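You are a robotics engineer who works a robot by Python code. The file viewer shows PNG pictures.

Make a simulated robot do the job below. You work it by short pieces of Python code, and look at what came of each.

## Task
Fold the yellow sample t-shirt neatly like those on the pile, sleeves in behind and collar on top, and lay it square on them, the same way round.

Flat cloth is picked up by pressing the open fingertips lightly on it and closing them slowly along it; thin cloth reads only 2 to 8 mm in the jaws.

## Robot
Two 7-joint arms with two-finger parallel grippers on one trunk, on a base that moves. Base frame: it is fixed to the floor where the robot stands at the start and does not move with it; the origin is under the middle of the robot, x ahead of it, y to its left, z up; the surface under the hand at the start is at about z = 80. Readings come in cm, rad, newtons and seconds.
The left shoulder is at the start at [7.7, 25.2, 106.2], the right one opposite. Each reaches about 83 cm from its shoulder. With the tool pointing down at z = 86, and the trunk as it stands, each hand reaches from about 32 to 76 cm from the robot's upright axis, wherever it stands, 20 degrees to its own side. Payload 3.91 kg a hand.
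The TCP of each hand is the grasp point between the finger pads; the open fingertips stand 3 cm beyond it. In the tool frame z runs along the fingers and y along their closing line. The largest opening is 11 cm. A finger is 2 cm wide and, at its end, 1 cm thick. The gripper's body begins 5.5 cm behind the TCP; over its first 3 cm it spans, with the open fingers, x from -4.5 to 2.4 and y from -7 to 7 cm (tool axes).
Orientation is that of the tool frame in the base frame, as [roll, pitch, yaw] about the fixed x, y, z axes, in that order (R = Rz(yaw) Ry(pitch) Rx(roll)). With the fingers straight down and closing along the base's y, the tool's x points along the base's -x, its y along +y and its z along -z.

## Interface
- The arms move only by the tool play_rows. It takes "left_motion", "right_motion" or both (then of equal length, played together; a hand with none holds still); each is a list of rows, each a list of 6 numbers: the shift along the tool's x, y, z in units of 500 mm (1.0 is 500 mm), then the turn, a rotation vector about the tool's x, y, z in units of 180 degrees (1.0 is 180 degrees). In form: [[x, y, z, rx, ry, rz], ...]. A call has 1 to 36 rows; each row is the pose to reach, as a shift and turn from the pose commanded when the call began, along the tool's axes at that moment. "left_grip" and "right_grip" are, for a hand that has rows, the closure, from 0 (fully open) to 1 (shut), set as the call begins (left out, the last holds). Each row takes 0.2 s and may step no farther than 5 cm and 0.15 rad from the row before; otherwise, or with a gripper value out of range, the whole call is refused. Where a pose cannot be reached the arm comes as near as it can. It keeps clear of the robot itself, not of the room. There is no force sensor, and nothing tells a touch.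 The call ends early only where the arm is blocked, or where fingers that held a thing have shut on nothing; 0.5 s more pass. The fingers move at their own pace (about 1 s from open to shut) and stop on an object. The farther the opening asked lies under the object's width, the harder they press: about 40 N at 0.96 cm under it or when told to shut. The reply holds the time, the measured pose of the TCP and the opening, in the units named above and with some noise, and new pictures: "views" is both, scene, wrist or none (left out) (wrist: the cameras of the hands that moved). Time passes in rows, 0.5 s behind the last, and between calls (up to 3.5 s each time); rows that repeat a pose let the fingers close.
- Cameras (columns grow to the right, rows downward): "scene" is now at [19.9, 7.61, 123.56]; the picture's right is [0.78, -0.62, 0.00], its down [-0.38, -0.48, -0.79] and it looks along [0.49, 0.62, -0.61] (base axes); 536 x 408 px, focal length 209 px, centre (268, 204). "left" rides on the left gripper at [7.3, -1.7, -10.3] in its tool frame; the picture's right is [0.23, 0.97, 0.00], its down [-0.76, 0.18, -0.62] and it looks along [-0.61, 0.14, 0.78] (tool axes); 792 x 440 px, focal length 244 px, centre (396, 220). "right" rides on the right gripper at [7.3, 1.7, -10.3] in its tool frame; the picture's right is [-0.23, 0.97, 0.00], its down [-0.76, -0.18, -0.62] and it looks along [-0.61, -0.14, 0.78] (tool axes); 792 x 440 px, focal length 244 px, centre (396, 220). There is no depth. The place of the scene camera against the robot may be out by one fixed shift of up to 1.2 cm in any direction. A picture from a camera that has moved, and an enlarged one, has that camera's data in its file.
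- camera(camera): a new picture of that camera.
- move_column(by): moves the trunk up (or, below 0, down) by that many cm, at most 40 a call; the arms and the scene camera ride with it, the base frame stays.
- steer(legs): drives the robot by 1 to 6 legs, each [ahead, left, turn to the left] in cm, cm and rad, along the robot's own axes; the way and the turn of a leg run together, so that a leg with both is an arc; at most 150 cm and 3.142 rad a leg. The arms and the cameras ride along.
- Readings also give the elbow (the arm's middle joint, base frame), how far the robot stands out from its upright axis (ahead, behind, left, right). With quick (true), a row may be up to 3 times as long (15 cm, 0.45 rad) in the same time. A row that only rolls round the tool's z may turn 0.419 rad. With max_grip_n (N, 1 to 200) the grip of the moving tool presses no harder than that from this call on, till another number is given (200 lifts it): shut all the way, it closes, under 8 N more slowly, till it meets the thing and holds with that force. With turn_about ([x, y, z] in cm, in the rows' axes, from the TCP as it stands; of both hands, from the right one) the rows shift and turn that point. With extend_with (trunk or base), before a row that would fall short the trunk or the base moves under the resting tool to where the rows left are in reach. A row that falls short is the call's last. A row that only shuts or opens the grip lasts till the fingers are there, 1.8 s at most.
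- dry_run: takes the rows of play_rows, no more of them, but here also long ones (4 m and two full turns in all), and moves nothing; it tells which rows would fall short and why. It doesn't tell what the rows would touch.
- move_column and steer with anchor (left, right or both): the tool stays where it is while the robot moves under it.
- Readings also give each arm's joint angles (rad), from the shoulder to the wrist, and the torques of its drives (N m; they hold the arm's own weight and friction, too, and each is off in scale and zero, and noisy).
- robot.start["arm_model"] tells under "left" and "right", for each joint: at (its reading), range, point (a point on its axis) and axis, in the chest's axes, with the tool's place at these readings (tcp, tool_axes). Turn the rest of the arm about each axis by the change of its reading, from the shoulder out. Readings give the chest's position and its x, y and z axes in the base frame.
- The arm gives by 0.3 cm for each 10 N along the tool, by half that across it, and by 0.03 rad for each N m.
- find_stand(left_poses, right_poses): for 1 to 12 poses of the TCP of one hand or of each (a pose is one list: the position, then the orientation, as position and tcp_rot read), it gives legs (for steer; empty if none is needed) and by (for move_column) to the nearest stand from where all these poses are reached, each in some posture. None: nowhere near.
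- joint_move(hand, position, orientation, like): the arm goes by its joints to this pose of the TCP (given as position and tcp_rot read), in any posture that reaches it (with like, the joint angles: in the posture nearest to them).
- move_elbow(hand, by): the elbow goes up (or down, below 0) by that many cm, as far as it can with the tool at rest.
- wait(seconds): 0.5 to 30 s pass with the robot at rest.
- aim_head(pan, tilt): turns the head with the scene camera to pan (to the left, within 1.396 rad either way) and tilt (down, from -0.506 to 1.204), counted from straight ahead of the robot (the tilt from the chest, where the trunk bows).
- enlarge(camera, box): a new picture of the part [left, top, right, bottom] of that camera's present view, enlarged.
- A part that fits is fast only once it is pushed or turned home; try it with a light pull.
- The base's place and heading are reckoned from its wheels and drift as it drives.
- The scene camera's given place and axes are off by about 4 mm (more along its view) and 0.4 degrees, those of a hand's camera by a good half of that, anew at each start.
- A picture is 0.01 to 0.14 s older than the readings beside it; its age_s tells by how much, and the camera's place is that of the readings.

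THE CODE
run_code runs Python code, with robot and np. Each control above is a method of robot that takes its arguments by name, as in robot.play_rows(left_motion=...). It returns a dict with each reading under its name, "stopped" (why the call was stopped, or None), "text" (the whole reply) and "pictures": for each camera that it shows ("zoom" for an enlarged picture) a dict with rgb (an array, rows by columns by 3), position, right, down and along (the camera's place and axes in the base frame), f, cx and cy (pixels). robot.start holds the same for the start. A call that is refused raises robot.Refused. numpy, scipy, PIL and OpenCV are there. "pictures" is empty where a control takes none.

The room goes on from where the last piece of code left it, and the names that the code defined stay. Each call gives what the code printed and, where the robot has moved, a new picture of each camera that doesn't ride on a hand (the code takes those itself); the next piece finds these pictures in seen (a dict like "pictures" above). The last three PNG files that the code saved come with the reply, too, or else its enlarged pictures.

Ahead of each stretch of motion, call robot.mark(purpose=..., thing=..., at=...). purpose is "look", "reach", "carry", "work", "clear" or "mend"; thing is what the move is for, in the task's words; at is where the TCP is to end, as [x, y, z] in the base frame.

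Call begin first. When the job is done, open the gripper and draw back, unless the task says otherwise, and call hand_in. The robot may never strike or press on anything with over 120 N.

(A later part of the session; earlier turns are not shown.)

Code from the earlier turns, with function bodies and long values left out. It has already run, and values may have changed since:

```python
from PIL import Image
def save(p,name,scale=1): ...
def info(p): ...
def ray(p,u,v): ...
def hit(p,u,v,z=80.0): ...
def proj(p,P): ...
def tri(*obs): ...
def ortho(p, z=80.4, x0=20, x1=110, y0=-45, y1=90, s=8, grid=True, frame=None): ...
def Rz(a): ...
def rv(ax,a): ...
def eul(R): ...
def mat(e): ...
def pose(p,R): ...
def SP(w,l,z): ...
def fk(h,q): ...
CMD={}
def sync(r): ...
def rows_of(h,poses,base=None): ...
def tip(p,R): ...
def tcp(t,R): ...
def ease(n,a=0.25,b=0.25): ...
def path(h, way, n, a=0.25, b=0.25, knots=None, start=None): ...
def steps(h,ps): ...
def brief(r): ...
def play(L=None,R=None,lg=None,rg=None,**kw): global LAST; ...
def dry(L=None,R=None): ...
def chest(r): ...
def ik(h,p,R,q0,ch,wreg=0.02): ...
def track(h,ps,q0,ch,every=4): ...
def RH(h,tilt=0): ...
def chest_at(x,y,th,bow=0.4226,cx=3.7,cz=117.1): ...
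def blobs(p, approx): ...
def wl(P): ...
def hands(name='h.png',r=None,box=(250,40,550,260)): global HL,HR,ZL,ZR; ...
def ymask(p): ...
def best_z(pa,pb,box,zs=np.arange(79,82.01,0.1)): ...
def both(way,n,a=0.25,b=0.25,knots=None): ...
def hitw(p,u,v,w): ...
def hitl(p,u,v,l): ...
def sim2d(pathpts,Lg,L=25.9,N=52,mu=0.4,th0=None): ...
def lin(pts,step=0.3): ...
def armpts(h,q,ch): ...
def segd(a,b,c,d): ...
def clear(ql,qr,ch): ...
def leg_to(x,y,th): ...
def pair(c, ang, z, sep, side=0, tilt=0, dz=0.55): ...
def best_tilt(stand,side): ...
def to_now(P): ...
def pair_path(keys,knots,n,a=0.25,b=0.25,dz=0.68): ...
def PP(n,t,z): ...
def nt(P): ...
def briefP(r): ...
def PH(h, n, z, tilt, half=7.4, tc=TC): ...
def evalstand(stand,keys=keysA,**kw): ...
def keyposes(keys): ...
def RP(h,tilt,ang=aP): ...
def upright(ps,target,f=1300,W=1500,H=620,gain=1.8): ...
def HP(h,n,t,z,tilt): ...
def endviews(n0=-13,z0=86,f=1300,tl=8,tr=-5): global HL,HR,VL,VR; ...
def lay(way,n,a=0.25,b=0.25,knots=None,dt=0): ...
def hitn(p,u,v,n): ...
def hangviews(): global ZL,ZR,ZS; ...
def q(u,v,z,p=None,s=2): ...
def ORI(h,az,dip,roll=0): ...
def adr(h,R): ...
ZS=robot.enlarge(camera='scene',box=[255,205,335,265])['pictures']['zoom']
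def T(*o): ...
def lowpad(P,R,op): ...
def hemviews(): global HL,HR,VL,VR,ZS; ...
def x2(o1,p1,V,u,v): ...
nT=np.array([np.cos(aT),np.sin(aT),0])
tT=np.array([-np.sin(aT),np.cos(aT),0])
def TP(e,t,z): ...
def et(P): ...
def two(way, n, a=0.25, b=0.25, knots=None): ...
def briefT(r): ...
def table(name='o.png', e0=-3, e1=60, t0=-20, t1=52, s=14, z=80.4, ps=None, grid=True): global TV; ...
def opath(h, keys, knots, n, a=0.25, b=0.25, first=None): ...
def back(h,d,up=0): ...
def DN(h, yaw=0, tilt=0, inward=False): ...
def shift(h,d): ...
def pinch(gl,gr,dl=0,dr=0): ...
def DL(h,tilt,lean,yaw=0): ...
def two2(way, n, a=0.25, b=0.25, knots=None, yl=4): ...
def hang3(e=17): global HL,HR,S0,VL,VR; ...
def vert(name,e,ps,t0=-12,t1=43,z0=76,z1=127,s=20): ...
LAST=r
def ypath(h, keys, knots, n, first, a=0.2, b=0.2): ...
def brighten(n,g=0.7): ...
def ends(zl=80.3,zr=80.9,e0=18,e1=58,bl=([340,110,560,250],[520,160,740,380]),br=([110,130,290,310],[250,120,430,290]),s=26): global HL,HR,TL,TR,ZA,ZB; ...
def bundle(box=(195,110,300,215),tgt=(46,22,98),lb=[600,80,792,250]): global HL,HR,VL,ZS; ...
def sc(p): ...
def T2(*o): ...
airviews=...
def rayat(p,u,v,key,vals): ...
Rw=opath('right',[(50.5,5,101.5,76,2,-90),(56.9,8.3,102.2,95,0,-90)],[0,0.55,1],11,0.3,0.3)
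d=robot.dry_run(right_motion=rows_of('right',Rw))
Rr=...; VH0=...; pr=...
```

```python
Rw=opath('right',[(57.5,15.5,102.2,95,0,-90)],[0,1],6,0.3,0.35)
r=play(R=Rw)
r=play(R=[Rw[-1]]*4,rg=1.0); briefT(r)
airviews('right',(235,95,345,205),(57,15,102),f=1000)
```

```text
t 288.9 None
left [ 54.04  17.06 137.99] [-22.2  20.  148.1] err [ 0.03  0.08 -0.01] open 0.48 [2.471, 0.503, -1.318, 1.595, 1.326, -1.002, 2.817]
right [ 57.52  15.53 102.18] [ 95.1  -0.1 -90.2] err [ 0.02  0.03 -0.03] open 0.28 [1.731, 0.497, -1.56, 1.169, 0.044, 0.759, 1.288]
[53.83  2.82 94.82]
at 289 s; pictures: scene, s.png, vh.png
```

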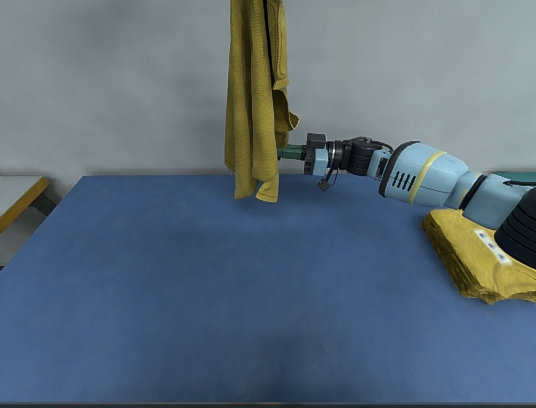

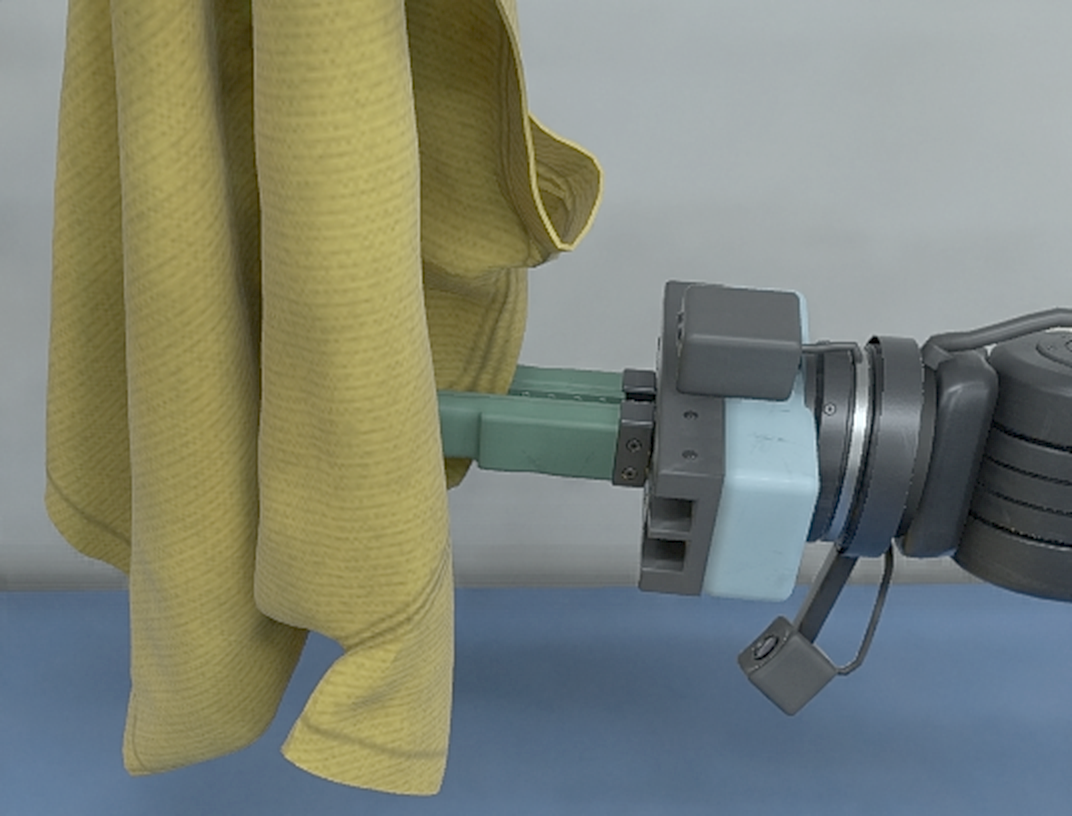

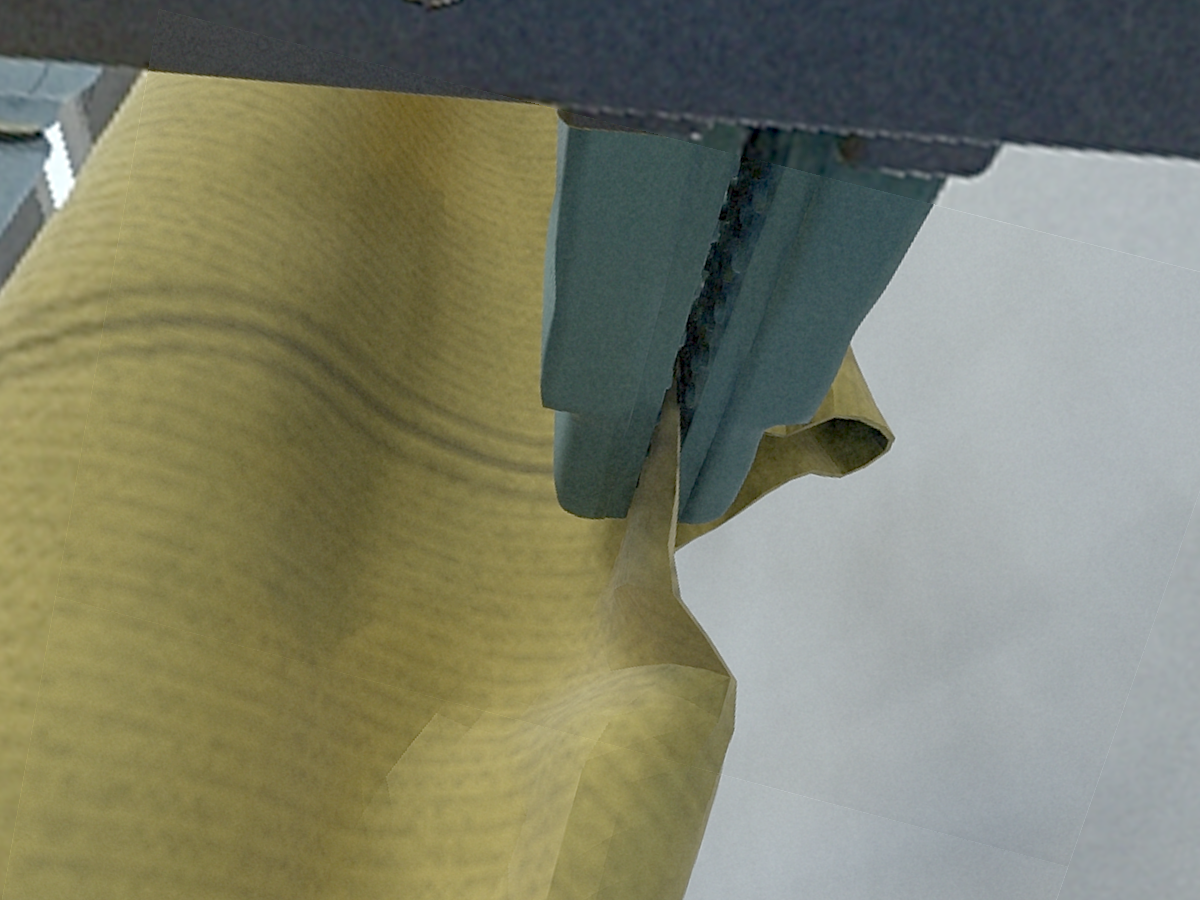

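```python
import inspect
briefT(LAST)
p=robot.camera(camera='scene')['pictures']['scene']; save(p,'s0.png',2)
HL=robot.camera(camera='left')['pictures']['left']; HR=robot.camera(camera='right')['pictures']['right']
Image.fromarray(np.vstack([HL['rgb'],HR['rgb']])).save('h.png')
ZS=robot.enlarge(camera='scene',box=[170,0,370,230])['pictures']['zoom']; save(ZS,'s.png',2); Image.fromarray(brighten('s.png',0.6)).save('s.png')
print(et(p['position']))
```

```text
t 288.9 None
left [ 54.04  17.06 137.99] [-22.2  20.  148.1] err [ 0.03  0.08 -0.01] open 0.48 [2.471, 0.503, -1.318, 1.595, 1.326, -1.002, 2.817]
right [ 57.52  15.53 102.18] [ 95.1  -0.1 -90.2] err [ 0.02  0.03 -0.03] open 0.28 [1.731, 0.497, -1.56, 1.169, 0.044, 0.759, 1.288]
[ 12.73  15.57 132.69]
at 289 s; pictures: s0.png, h.png, s.png
```

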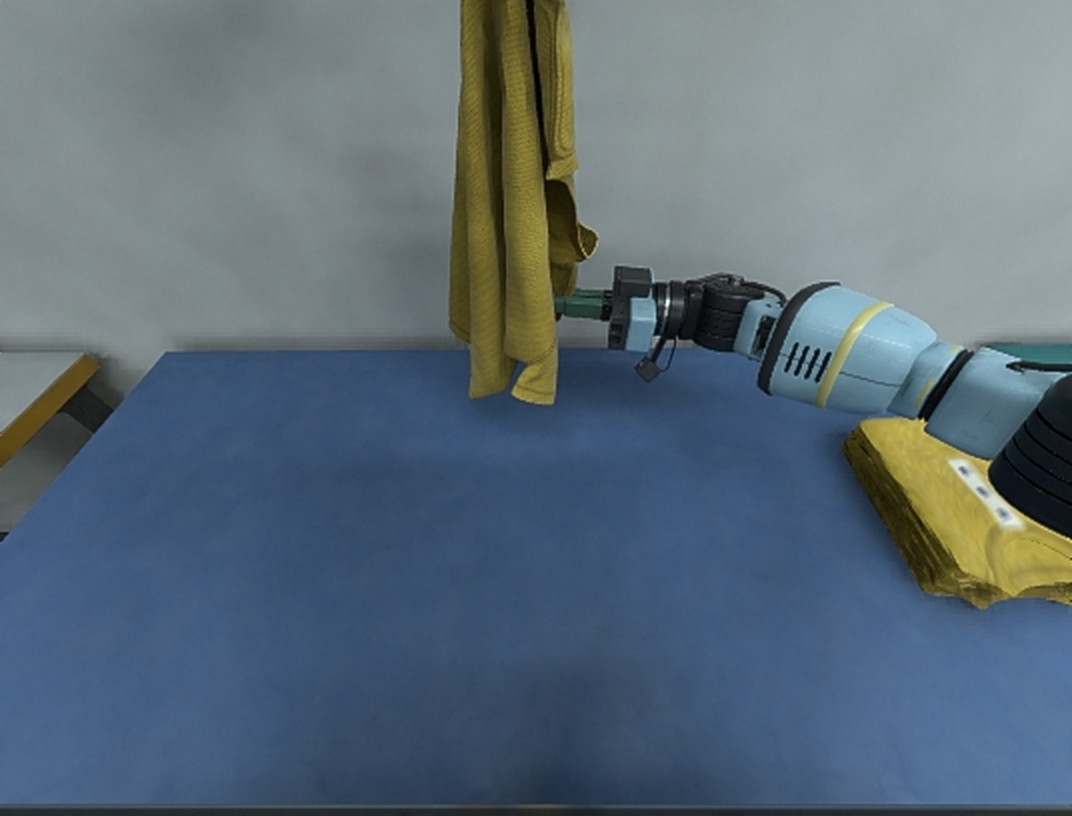

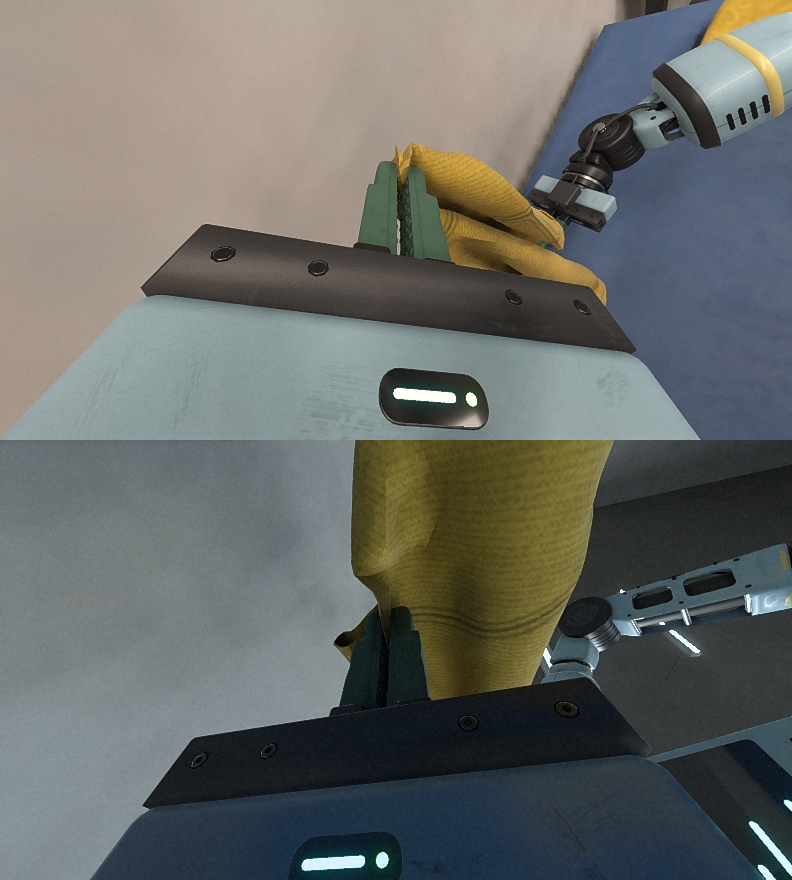

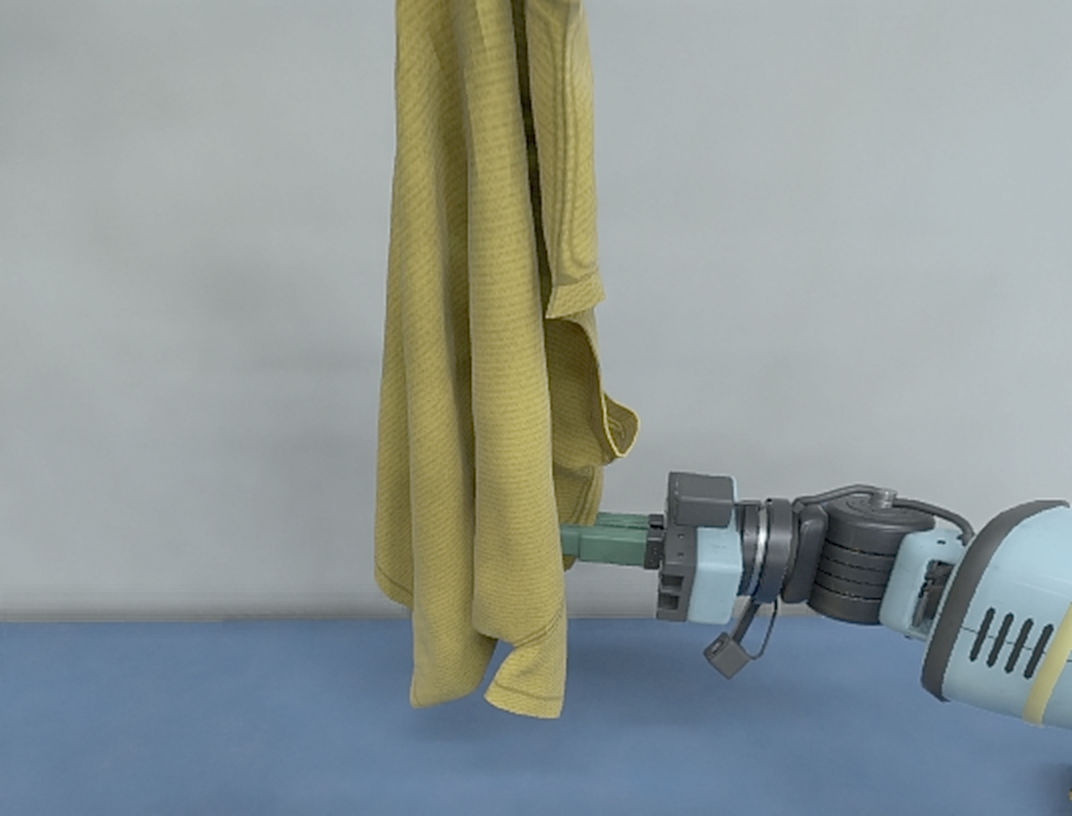

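```python
kn=[0,0.28,0.52,0.76,1]
fl=np.r_[et(tip(*CMD['left'])),-22,20,-212]
L=opath('left',[(54,29,140,-30,20,-190),(53,38,134,-40,15,-160),(52,35,118,-45,10,-125),(51,22,106,-35,5,-95)],kn,34,first=fl)
R=opath('right',[(56,4,116,75,10,-65),(55,1,133,50,20,-30),(55,4,140,25,20,0),(55,6,140.5,12,20,20)],kn,34)
print(steps('left',L),steps('right',R),[round(np.linalg.norm(tip(*a)-tip(*b)),1) for a,b in zip(L,R)][::2])
ch=chest(LAST)
ql=track('left',L,LAST['left_joint angles'],ch); qr=track('right',R,LAST['right_joint angles'],ch)
dry(L,R)
```

```text
(np.float64(2.87), 0.1) (np.float64(3.08), 0.108) [np.float64(36.0), np.float64(35.7), np.float64(35.2), np.float64(34.8), np.float64(34.6), np.float64(34.7), np.float64(34.8), np.float64(35.8), np.float64(37.0), np.float64(36.8), np.float64(36.7), np.float64(37.5), np.float64(38.4), np.float64(38.4), np.float64(38.2), np.float64(38.2), np.float64(38.2)]
0 [ 2.47  0.5  -1.32  1.6   1.33 -1.01  2.82] 0.0 0.0 [ 47.  67. 131.]
4 [ 2.47  0.58 -1.28  1.59  1.42 -1.    2.61] 0.0 0.0 [ 45.  69. 131.]
8 [ 2.43  0.69 -1.21  1.56  1.6  -1.01  2.18] 0.0 0.0 [ 43.  72. 129.]
12 [ 2.33  0.82 -1.11  1.53  1.78 -1.04  1.64] 0.0 0.0 [ 41.  75. 126.]
16 [ 2.12  0.97 -0.98  1.58  1.97 -1.    1.03] 0.0 0.0 [ 38.  78. 121.]
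20 [ 1.83  1.06 -0.9   1.74  2.04 -0.82  0.5 ] 0.0 0.0 [ 35.  79. 115.]
24 [ 1.52  1.08 -0.85  1.88  2.04 -0.6  -0.02] 0.0 0.0 [ 33.  79. 110.]
28 [ 1.39  0.99 -0.97  2.02  1.4  -0.33  0.17] 0.0 0.0 [ 35.  78. 106.]
32 [ 1.15  0.75 -0.8   2.07  0.77 -0.47  0.4 ] 0.0 0.0 [37. 73. 99.]
33 [ 1.15  0.74 -0.79  2.07  0.75 -0.48  0.4 ] 0.0 0.0 [37. 72. 98.]
0 [ 1.74  0.51 -1.56  1.18  0.04  0.75  1.29] 0.0 0.0 [ 67.  -8. 109.]
4 [ 1.81  0.66 -1.58  1.37  0.    0.63  1.29] 0.0 0.0 [ 67. -12. 111.]
8 [ 2.04  0.86 -1.68  1.62 -0.12  0.42  1.37] 0.0 0.0 [ 64. -18. 117.]
12 [ 2.62  0.89 -2.1   1.78 -0.32  0.23  1.62] 0.0 0.0 [ 60. -20. 129.]
16 [ 2.97  0.78 -2.19  1.75 -1.15  0.4   2.38] 0.0 0.0 [ 56. -19. 136.]
20 [ 2.97  0.67 -1.99  1.71 -1.62  0.72  2.66] 0.0 0.0 [ 56. -16. 139.]
24 [ 2.97  0.52 -1.92  1.64 -1.77  0.98  2.65] 0.0 0.0 [ 56. -11. 141.]
28 [ 2.97  0.42 -1.91  1.59 -1.82  1.13  2.56] 0.0 0.0 [ 56.  -8. 142.]
32 [ 2.97  0.37 -1.9   1.56 -1.82  1.18  2.51] 0.0 0.0 [ 56.  -6. 142.]
33 [ 2.97  0.37 -1.9   1.56 -1.82  1.18  2.51] 0.0 0.0 [ 56.  -6. 142.]
every row is in reach
at 289 s; pictures: scene
```

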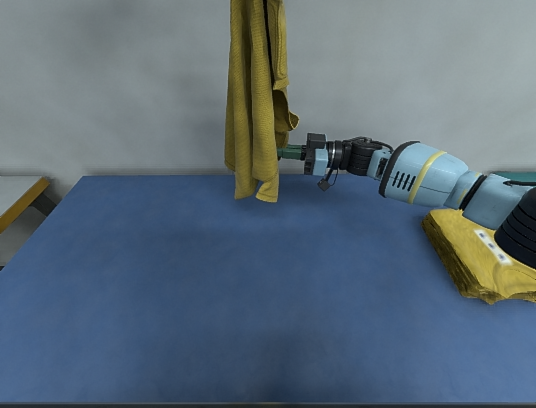

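```python
robot.mark(purpose='mend',thing='yellow sample t-shirt: hang it from its shoulder',at=[float(x) for x in R[-1][0]])
r=play(L,R); briefT(r)
ZS=robot.enlarge(camera='scene',box=[190,0,390,230])['pictures']['zoom']; save(ZS,'s.png',2); Image.fromarray(brighten('s.png',0.6)).save('s.png')
HL=robot.camera(camera='left')['pictures']['left']; HR=robot.camera(camera='right')['pictures']['right']
Image.fromarray(np.vstack([HL['rgb'],HR['rgb']])).save('h.png')
```

```text
t 296.7 None
left [ 51.06  22.   105.99] [-34.9   5.1 -95.1] err [ 0.05  0.01 -0.  ] open 0.45 [1.222, 0.787, -0.894, 2.07, 0.668, -0.429, 0.538]
right [ 55.06   6.03 140.48] [12.2 19.8 20. ] err [ 0.05  0.03 -0.03] open 0.25 [2.754, 0.41, -1.607, 1.56, -2.007, 1.374, 2.436]
at 297 s; pictures: scene, s.png, h.png
```

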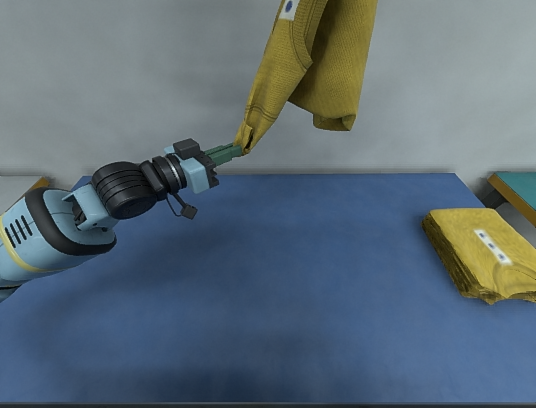

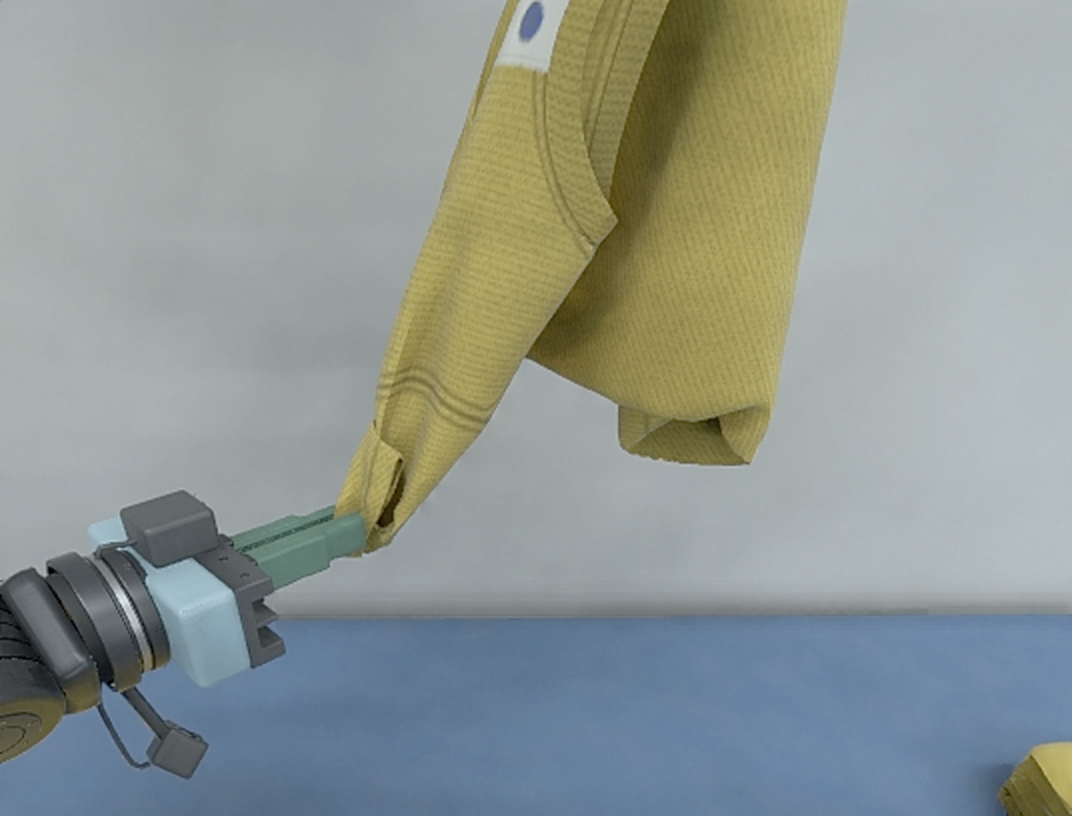

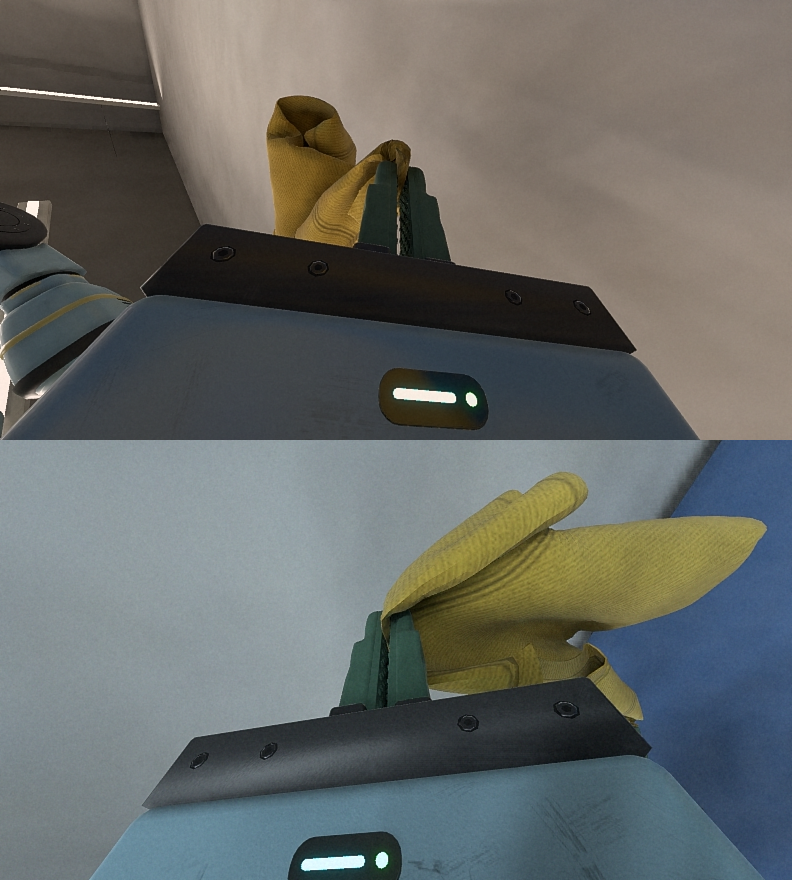

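```python
HL=robot.camera(camera='left')['pictures']['left']; a=robot.enlarge(camera='left',box=[230,70,470,260])['pictures']['zoom']
VL=upright([HL,a],TP(55,8,120),f=800,W=1000,H=900,gain=1.9); save(VL,'vl.png')
HR=robot.camera(camera='right')['pictures']['right']; b=[robot.enlarge(camera='right',box=bb)['pictures']['zoom'] for bb in ([370,10,600,160],[560,40,790,190],[400,130,660,300])]
VR=upright([HR]+b,TP(55,8,122),f=500,W=1100,H=1000,gain=1.3); save(VR,'vr.png')
ZS=robot.enlarge(camera='scene',box=[225,0,395,160])['pictures']['zoom']; save(ZS,'s.png',2); Image.fromarray(brighten('s.png',0.6)).save('s.png')
print(et(HL['position']),et(HR['position']))
```

```text
[ 40.16  30.89 100.14] [ 42.65  -0.96 145.77]
at 297 s; pictures: vl.png, vr.png, s.png
```

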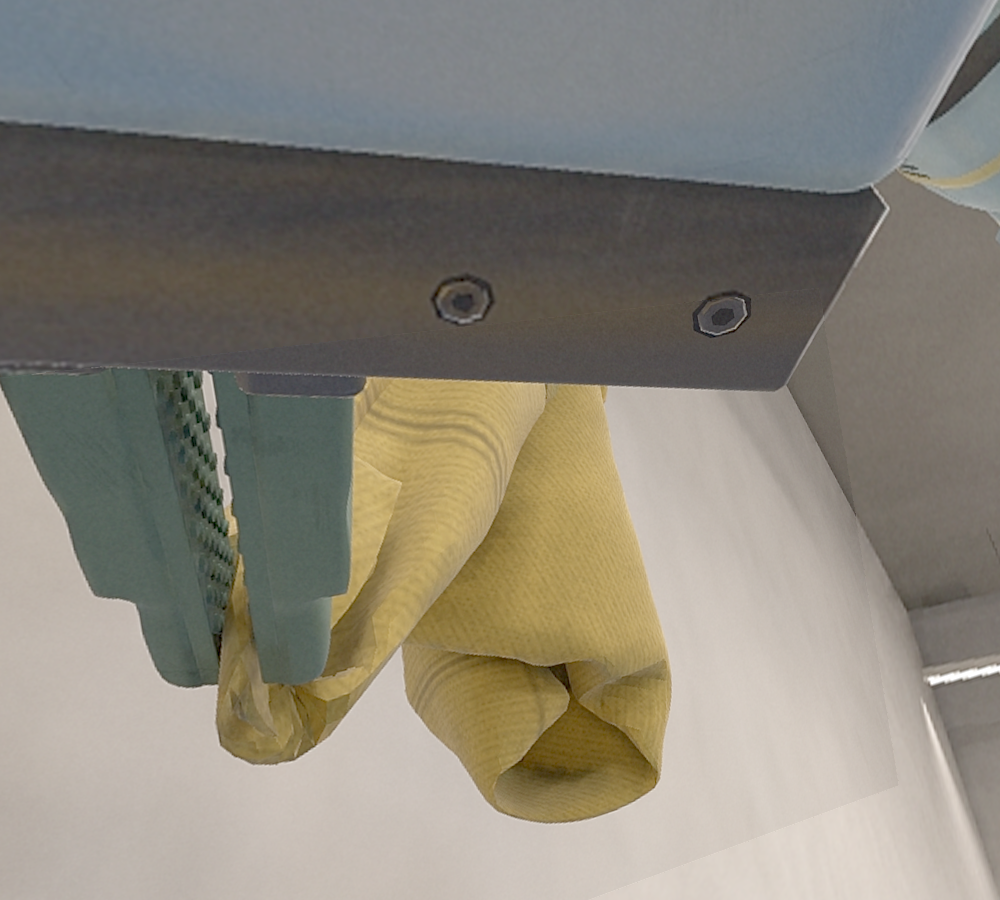

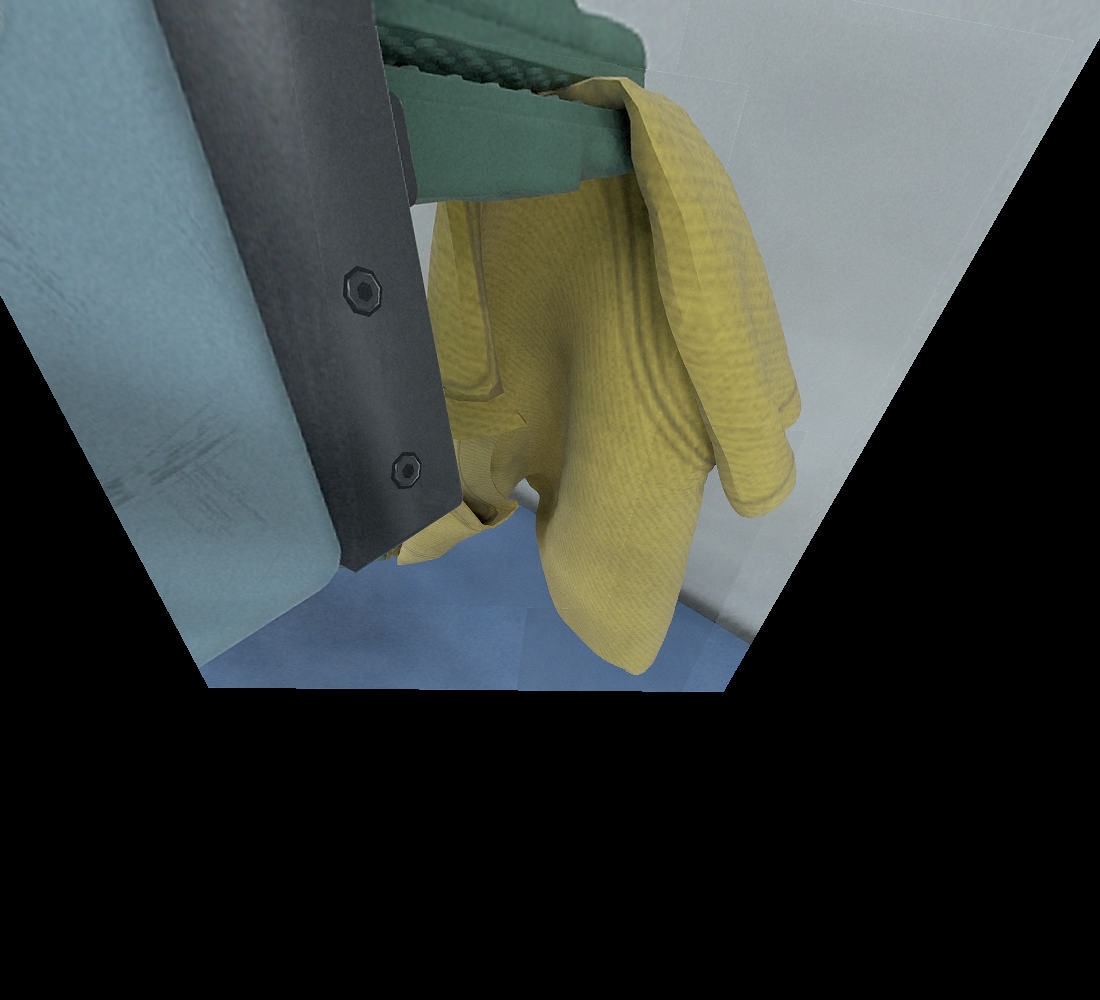

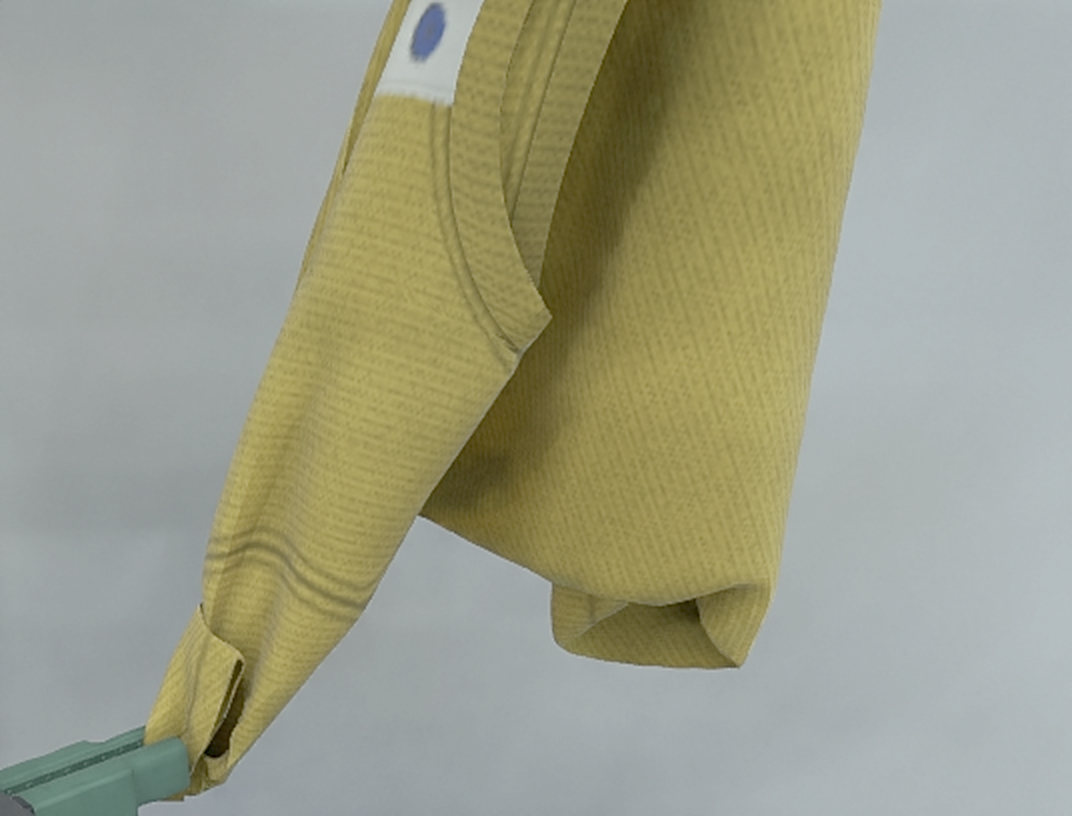

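```python
S=sc(ZS)
print('tube corner',T2((S,370,333),(VL,657,783)),T2((S,370,333),(VR,637,675)),T2((VL,657,783),(VR,637,675)))
print('tube left',T2((S,280,322),(VL,500,812)))
print('armhole top',T2((S,181,306),(VL,500,470)))
print('collar tip',T2((S,275,158),(VR,518,507)))
print('armpit A',rayat(VR,715,467,'e',[52,55,58,61]))
```

```text
tube corner (array([ 53.76,  -1.31, 108.69]), [[1.9, 5.1], [-8.4, -8.1]]) (array([ 53.27,  -0.83, 109.41]), [[0.2, 0.1], [-0.1, -0.2]]) (array([ 53.44,  -0.91, 108.29]), [[-4.1, -1.0], [-0.3, 2.4]])
tube left (array([ 57.61,   5.03, 107.22]), [[4.3, 8.6], [-15.7, -18.0]])
armhole top (array([ 50.51,  14.71, 113.23]), [[-1.9, -2.0], [4.4, 4.9]])
collar tip (array([ 53.6 ,   9.01, 121.55]), [[-4.3, -3.5], [3.1, 5.3]])
armpit A [array([ 52.  ,   0.19, 134.62]), array([ 55.  ,   0.55, 131.05]), array([ 58.  ,   0.92, 127.47]), array([ 61.  ,   1.29, 123.89])]
at 297 s; pictures: none, as the robot has not moved
```

```python
robot.mark(purpose='look',thing='yellow sample t-shirt: where its hem is caught',at=[float(x) for x in CMD['right'][0]])
r=robot.aim_head(pan=0.0,tilt=0.42); LAST=r
p=r['pictures']['scene']; c=proj(p,TP(55,6,140)); c2=proj(p,TP(52,15,106)); print(c,c2,et(p['position']))
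ZS=robot.enlarge(camera='scene',box=[int(c[0]-110),int(c[1]-25),int(c[0]+110),int(c[1]+185)])['pictures']['zoom']; save(ZS,'s.png',2); Image.fromarray(brighten('s.png',0.6)).save('s.png')
Z2=robot.enlarge(camera='scene',box=[int(c[0]-50),int(c[1]-20),int(c[0]+50),int(c[1]+65)])['pictures']['zoom']; save(Z2,'s2.png',2); Image.fromarray(brighten('s2.png',0.6)).save('s2.png')
```

```text
[323.67628008  90.17398929] [270.24936572 261.44194123] [ 14.48  15.56 136.85]
at 299 s; pictures: scene, s.png, s2.png
```

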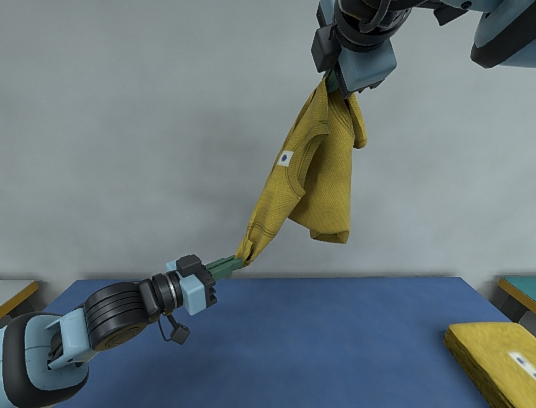

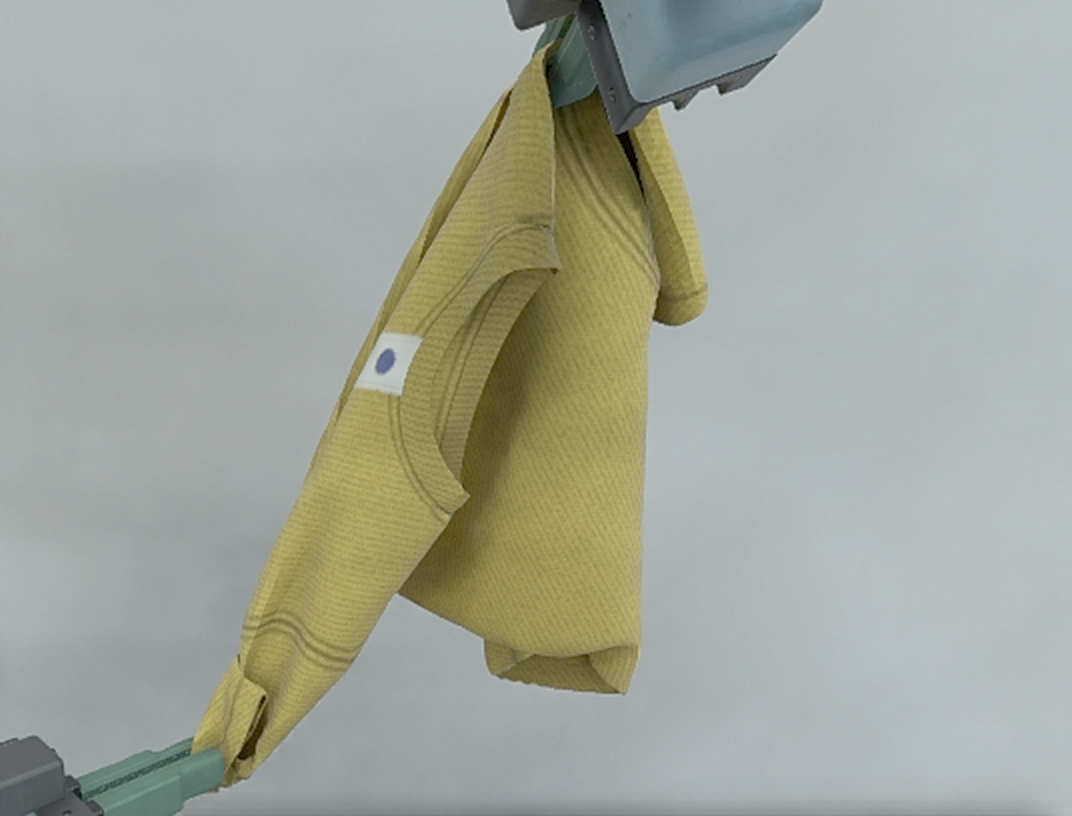

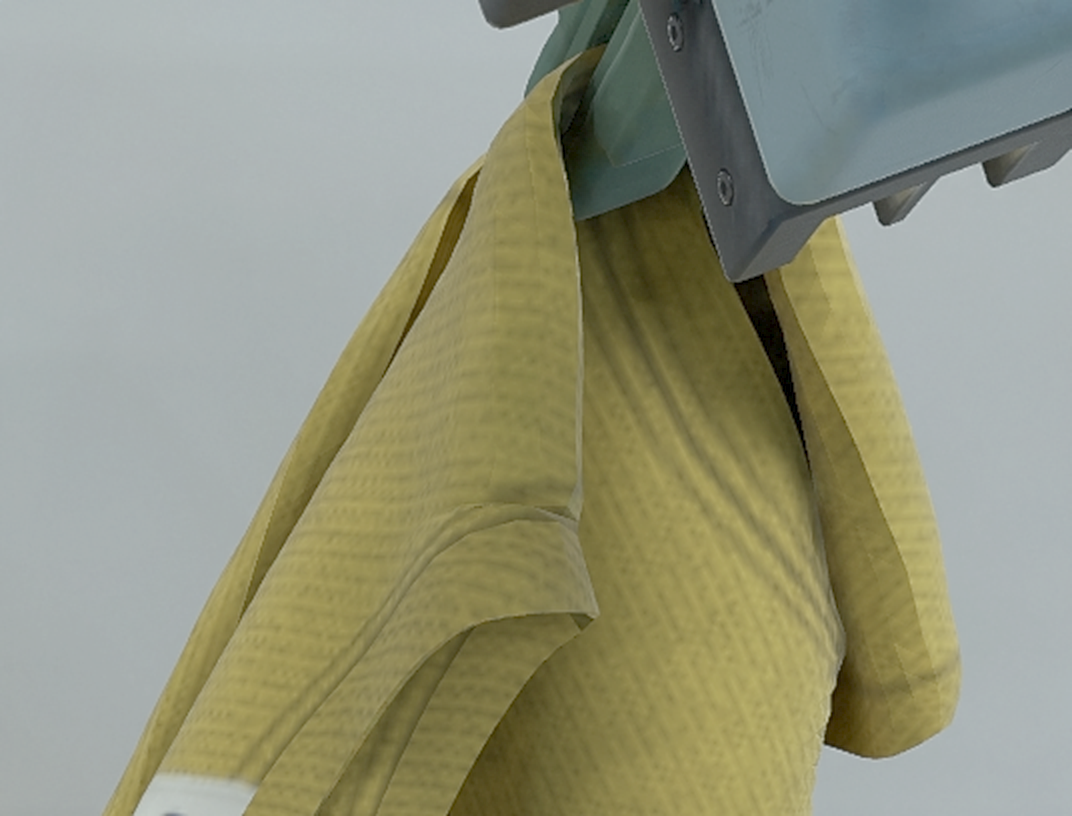

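```python
a=robot.enlarge(camera='right',box=[350,130,482,230])['pictures']['zoom']; save(a,'a.png',1.5); Image.fromarray(brighten('a.png',0.7)).save('a.png')
b=robot.enlarge(camera='right',box=[380,20,610,180])['pictures']['zoom']; save(b,'b.png',1.5); Image.fromarray(brighten('b.png',0.8)).save('b.png')
Z3=robot.enlarge(camera='scene',box=[290,62,350,125])['pictures']['zoom']; save(Z3,'s2.png',2); Image.fromarray(brighten('s2.png',0.6)).save('s2.png')
print(LAST['right_opening'],LAST['left_opening'])
```

```text
0.25 0.45
at 299 s; pictures: a.png, b.png, s2.png
```

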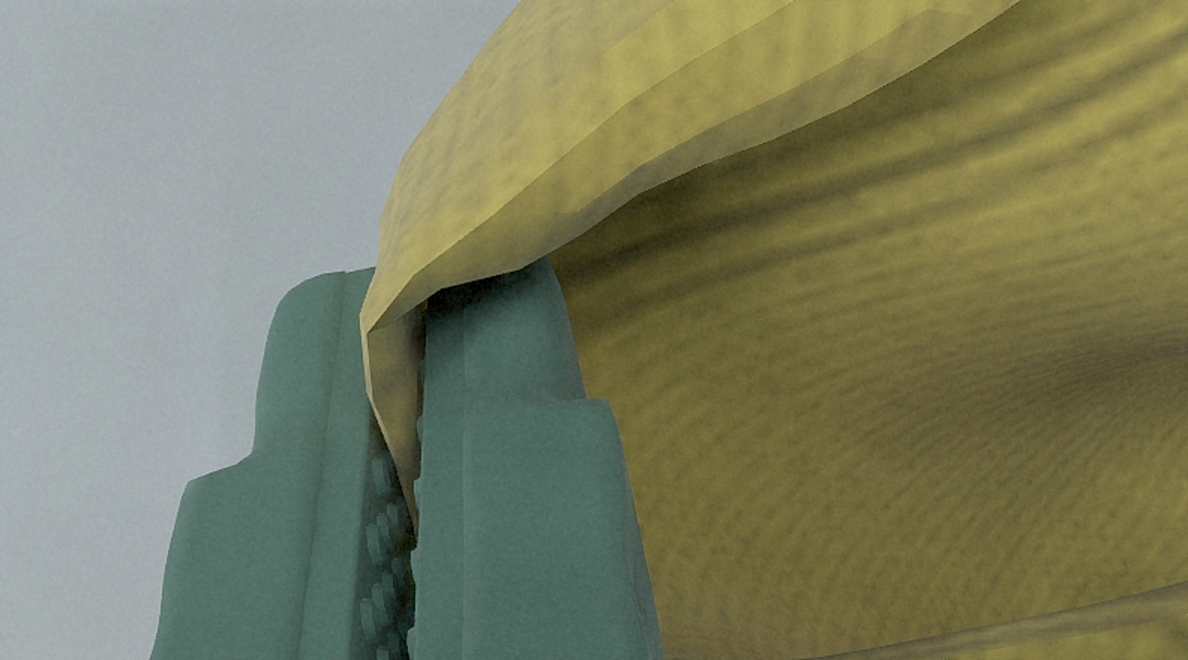

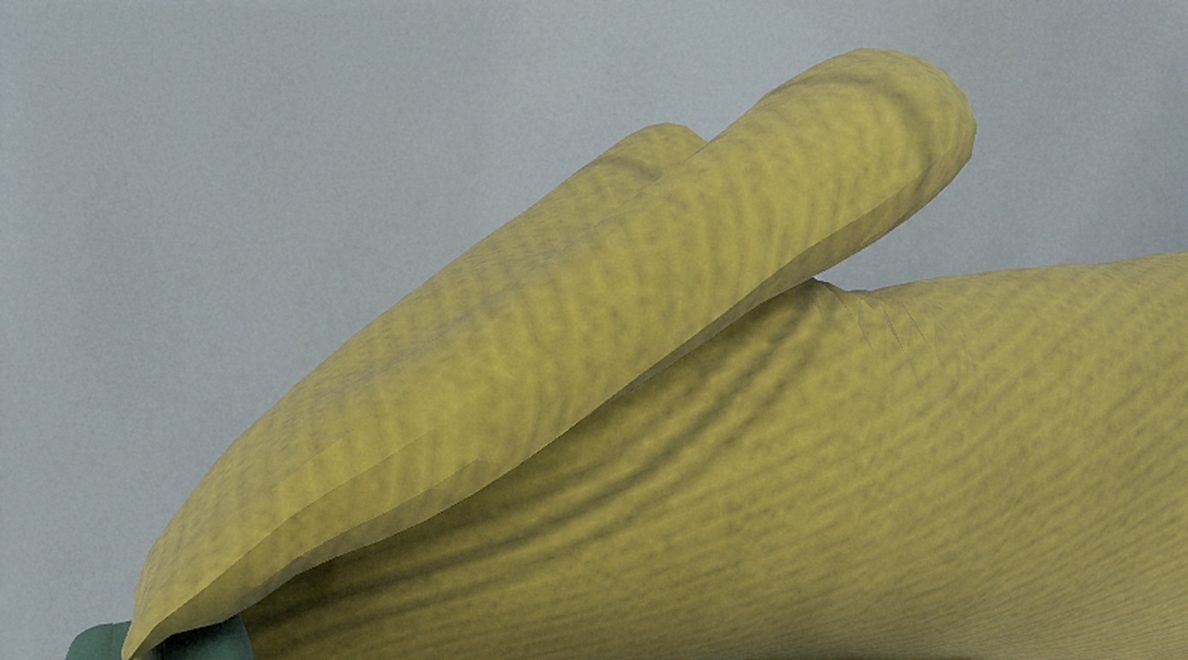

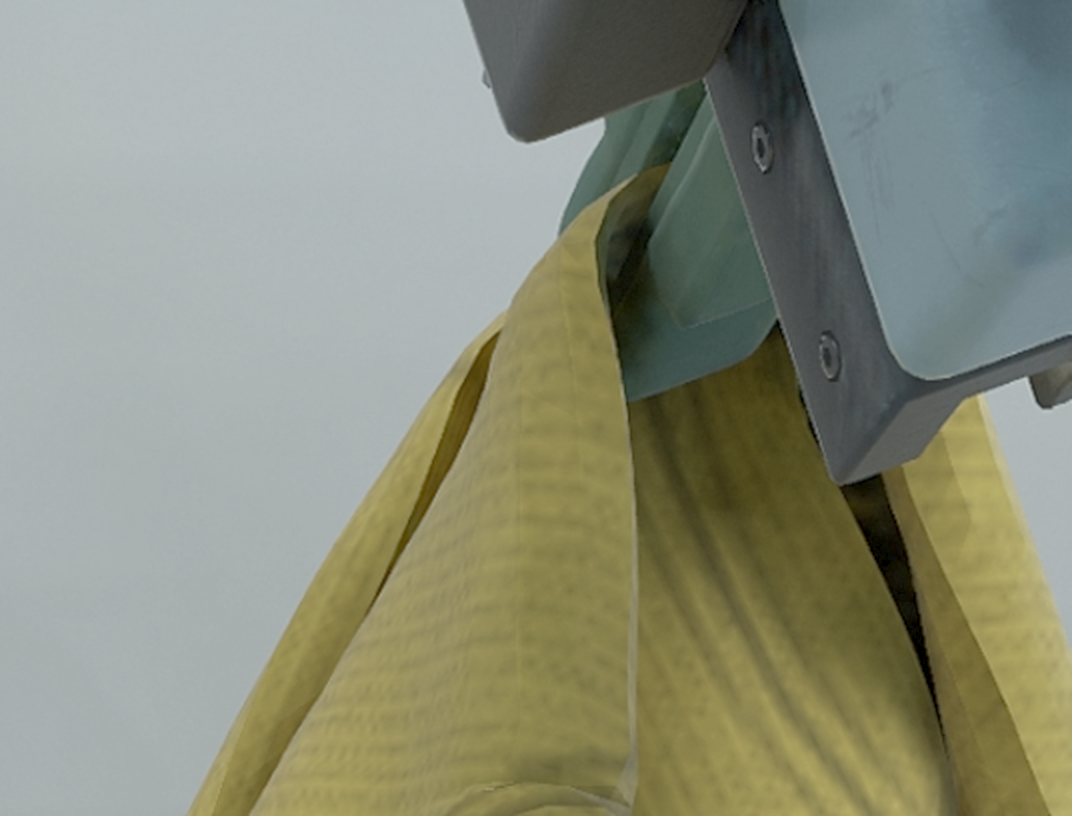

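```python
L=opath('left',[(50,13,103.5,-25,0,-90)],[0,1],11)
R=opath('right',[(55,8,140.5,-5,12,75)],[0,1],11)
print(steps('left',L),steps('right',R),[round(np.linalg.norm(tip(*a)-tip(*b)),1) for a,b in zip(L,R)][::2])
ch=chest(LAST); qr=track('right',R,LAST['right_joint angles'],ch)
dry(L,R)
```

```text
(np.float64(1.1), 0.024) (np.float64(0.32), 0.105) [np.float64(38.2), np.float64(37.8), np.float64(37.6), np.float64(37.5), np.float64(37.6), np.float64(37.7)]
0 [ 2.76  0.4  -1.61  1.56 -2.01  1.38  2.42] 0.0 0.0 [ 60.  -6. 138.]
4 [ 2.82  0.32 -1.71  1.54 -2.05  1.44  2.16] 0.0 0.0 [ 59.  -3. 140.]
8 [ 2.87  0.21 -1.82  1.49 -2.06  1.5   1.86] 0.0 0.0 [ 58.  -0. 141.]
10 [ 2.88  0.18 -1.85  1.47 -2.06  1.51  1.78] 0.0 0.0 [ 57.   1. 142.]
every row is in reach
at 299 s; pictures: scene
```

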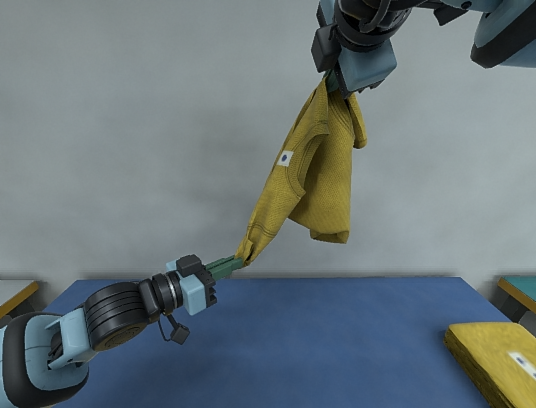

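```python
robot.mark(purpose='mend',thing='yellow sample t-shirt: let the sleeve hang',at=[float(x) for x in L[-1][0]])
r=play(L,R)
L=opath('left',[(46,16,104,-22,0,-90),(40,18,109,-15,0,-90)],[0,0.45,1],9)
robot.mark(purpose='reach',thing='other shoulder of the yellow sample t-shirt',at=[float(x) for x in L[-1][0]])
r=play([CMD['left']]+L,None,lg=0.45); briefT(r)
p=robot.camera(camera='scene')['pictures']['scene']; c=proj(p,TP(55,8,140))
ZS=robot.enlarge(camera='scene',box=[int(c[0]-120),int(c[1]-25),int(c[0]+100),int(c[1]+235)])['pictures']['zoom']; save(ZS,'s.png',2); Image.fromarray(brighten('s.png',0.6)).save('s.png')
HL=robot.camera(camera='left')['pictures']['left']; HR=robot.camera(camera='right')['pictures']['right']
Image.fromarray(np.vstack([HL['rgb'],HR['rgb']])).save('h.png')
```

```text
t 304.2 None
left [ 40.19  17.94 108.99] [-14.8  -0.3 -89.9] err [ 0.19 -0.03 -0.02] open 6.02 [0.801, 0.319, -0.768, 2.51, -0.194, -1.107, 0.579]
right [ 55.1    8.03 140.47] [-4.9 12.2 74.9] err [ 0.09  0.05 -0.02] open 0.25 [2.759, 0.199, -1.684, 1.466, -2.19, 1.618, 1.714]
at 304 s; pictures: scene, s.png, h.png
```

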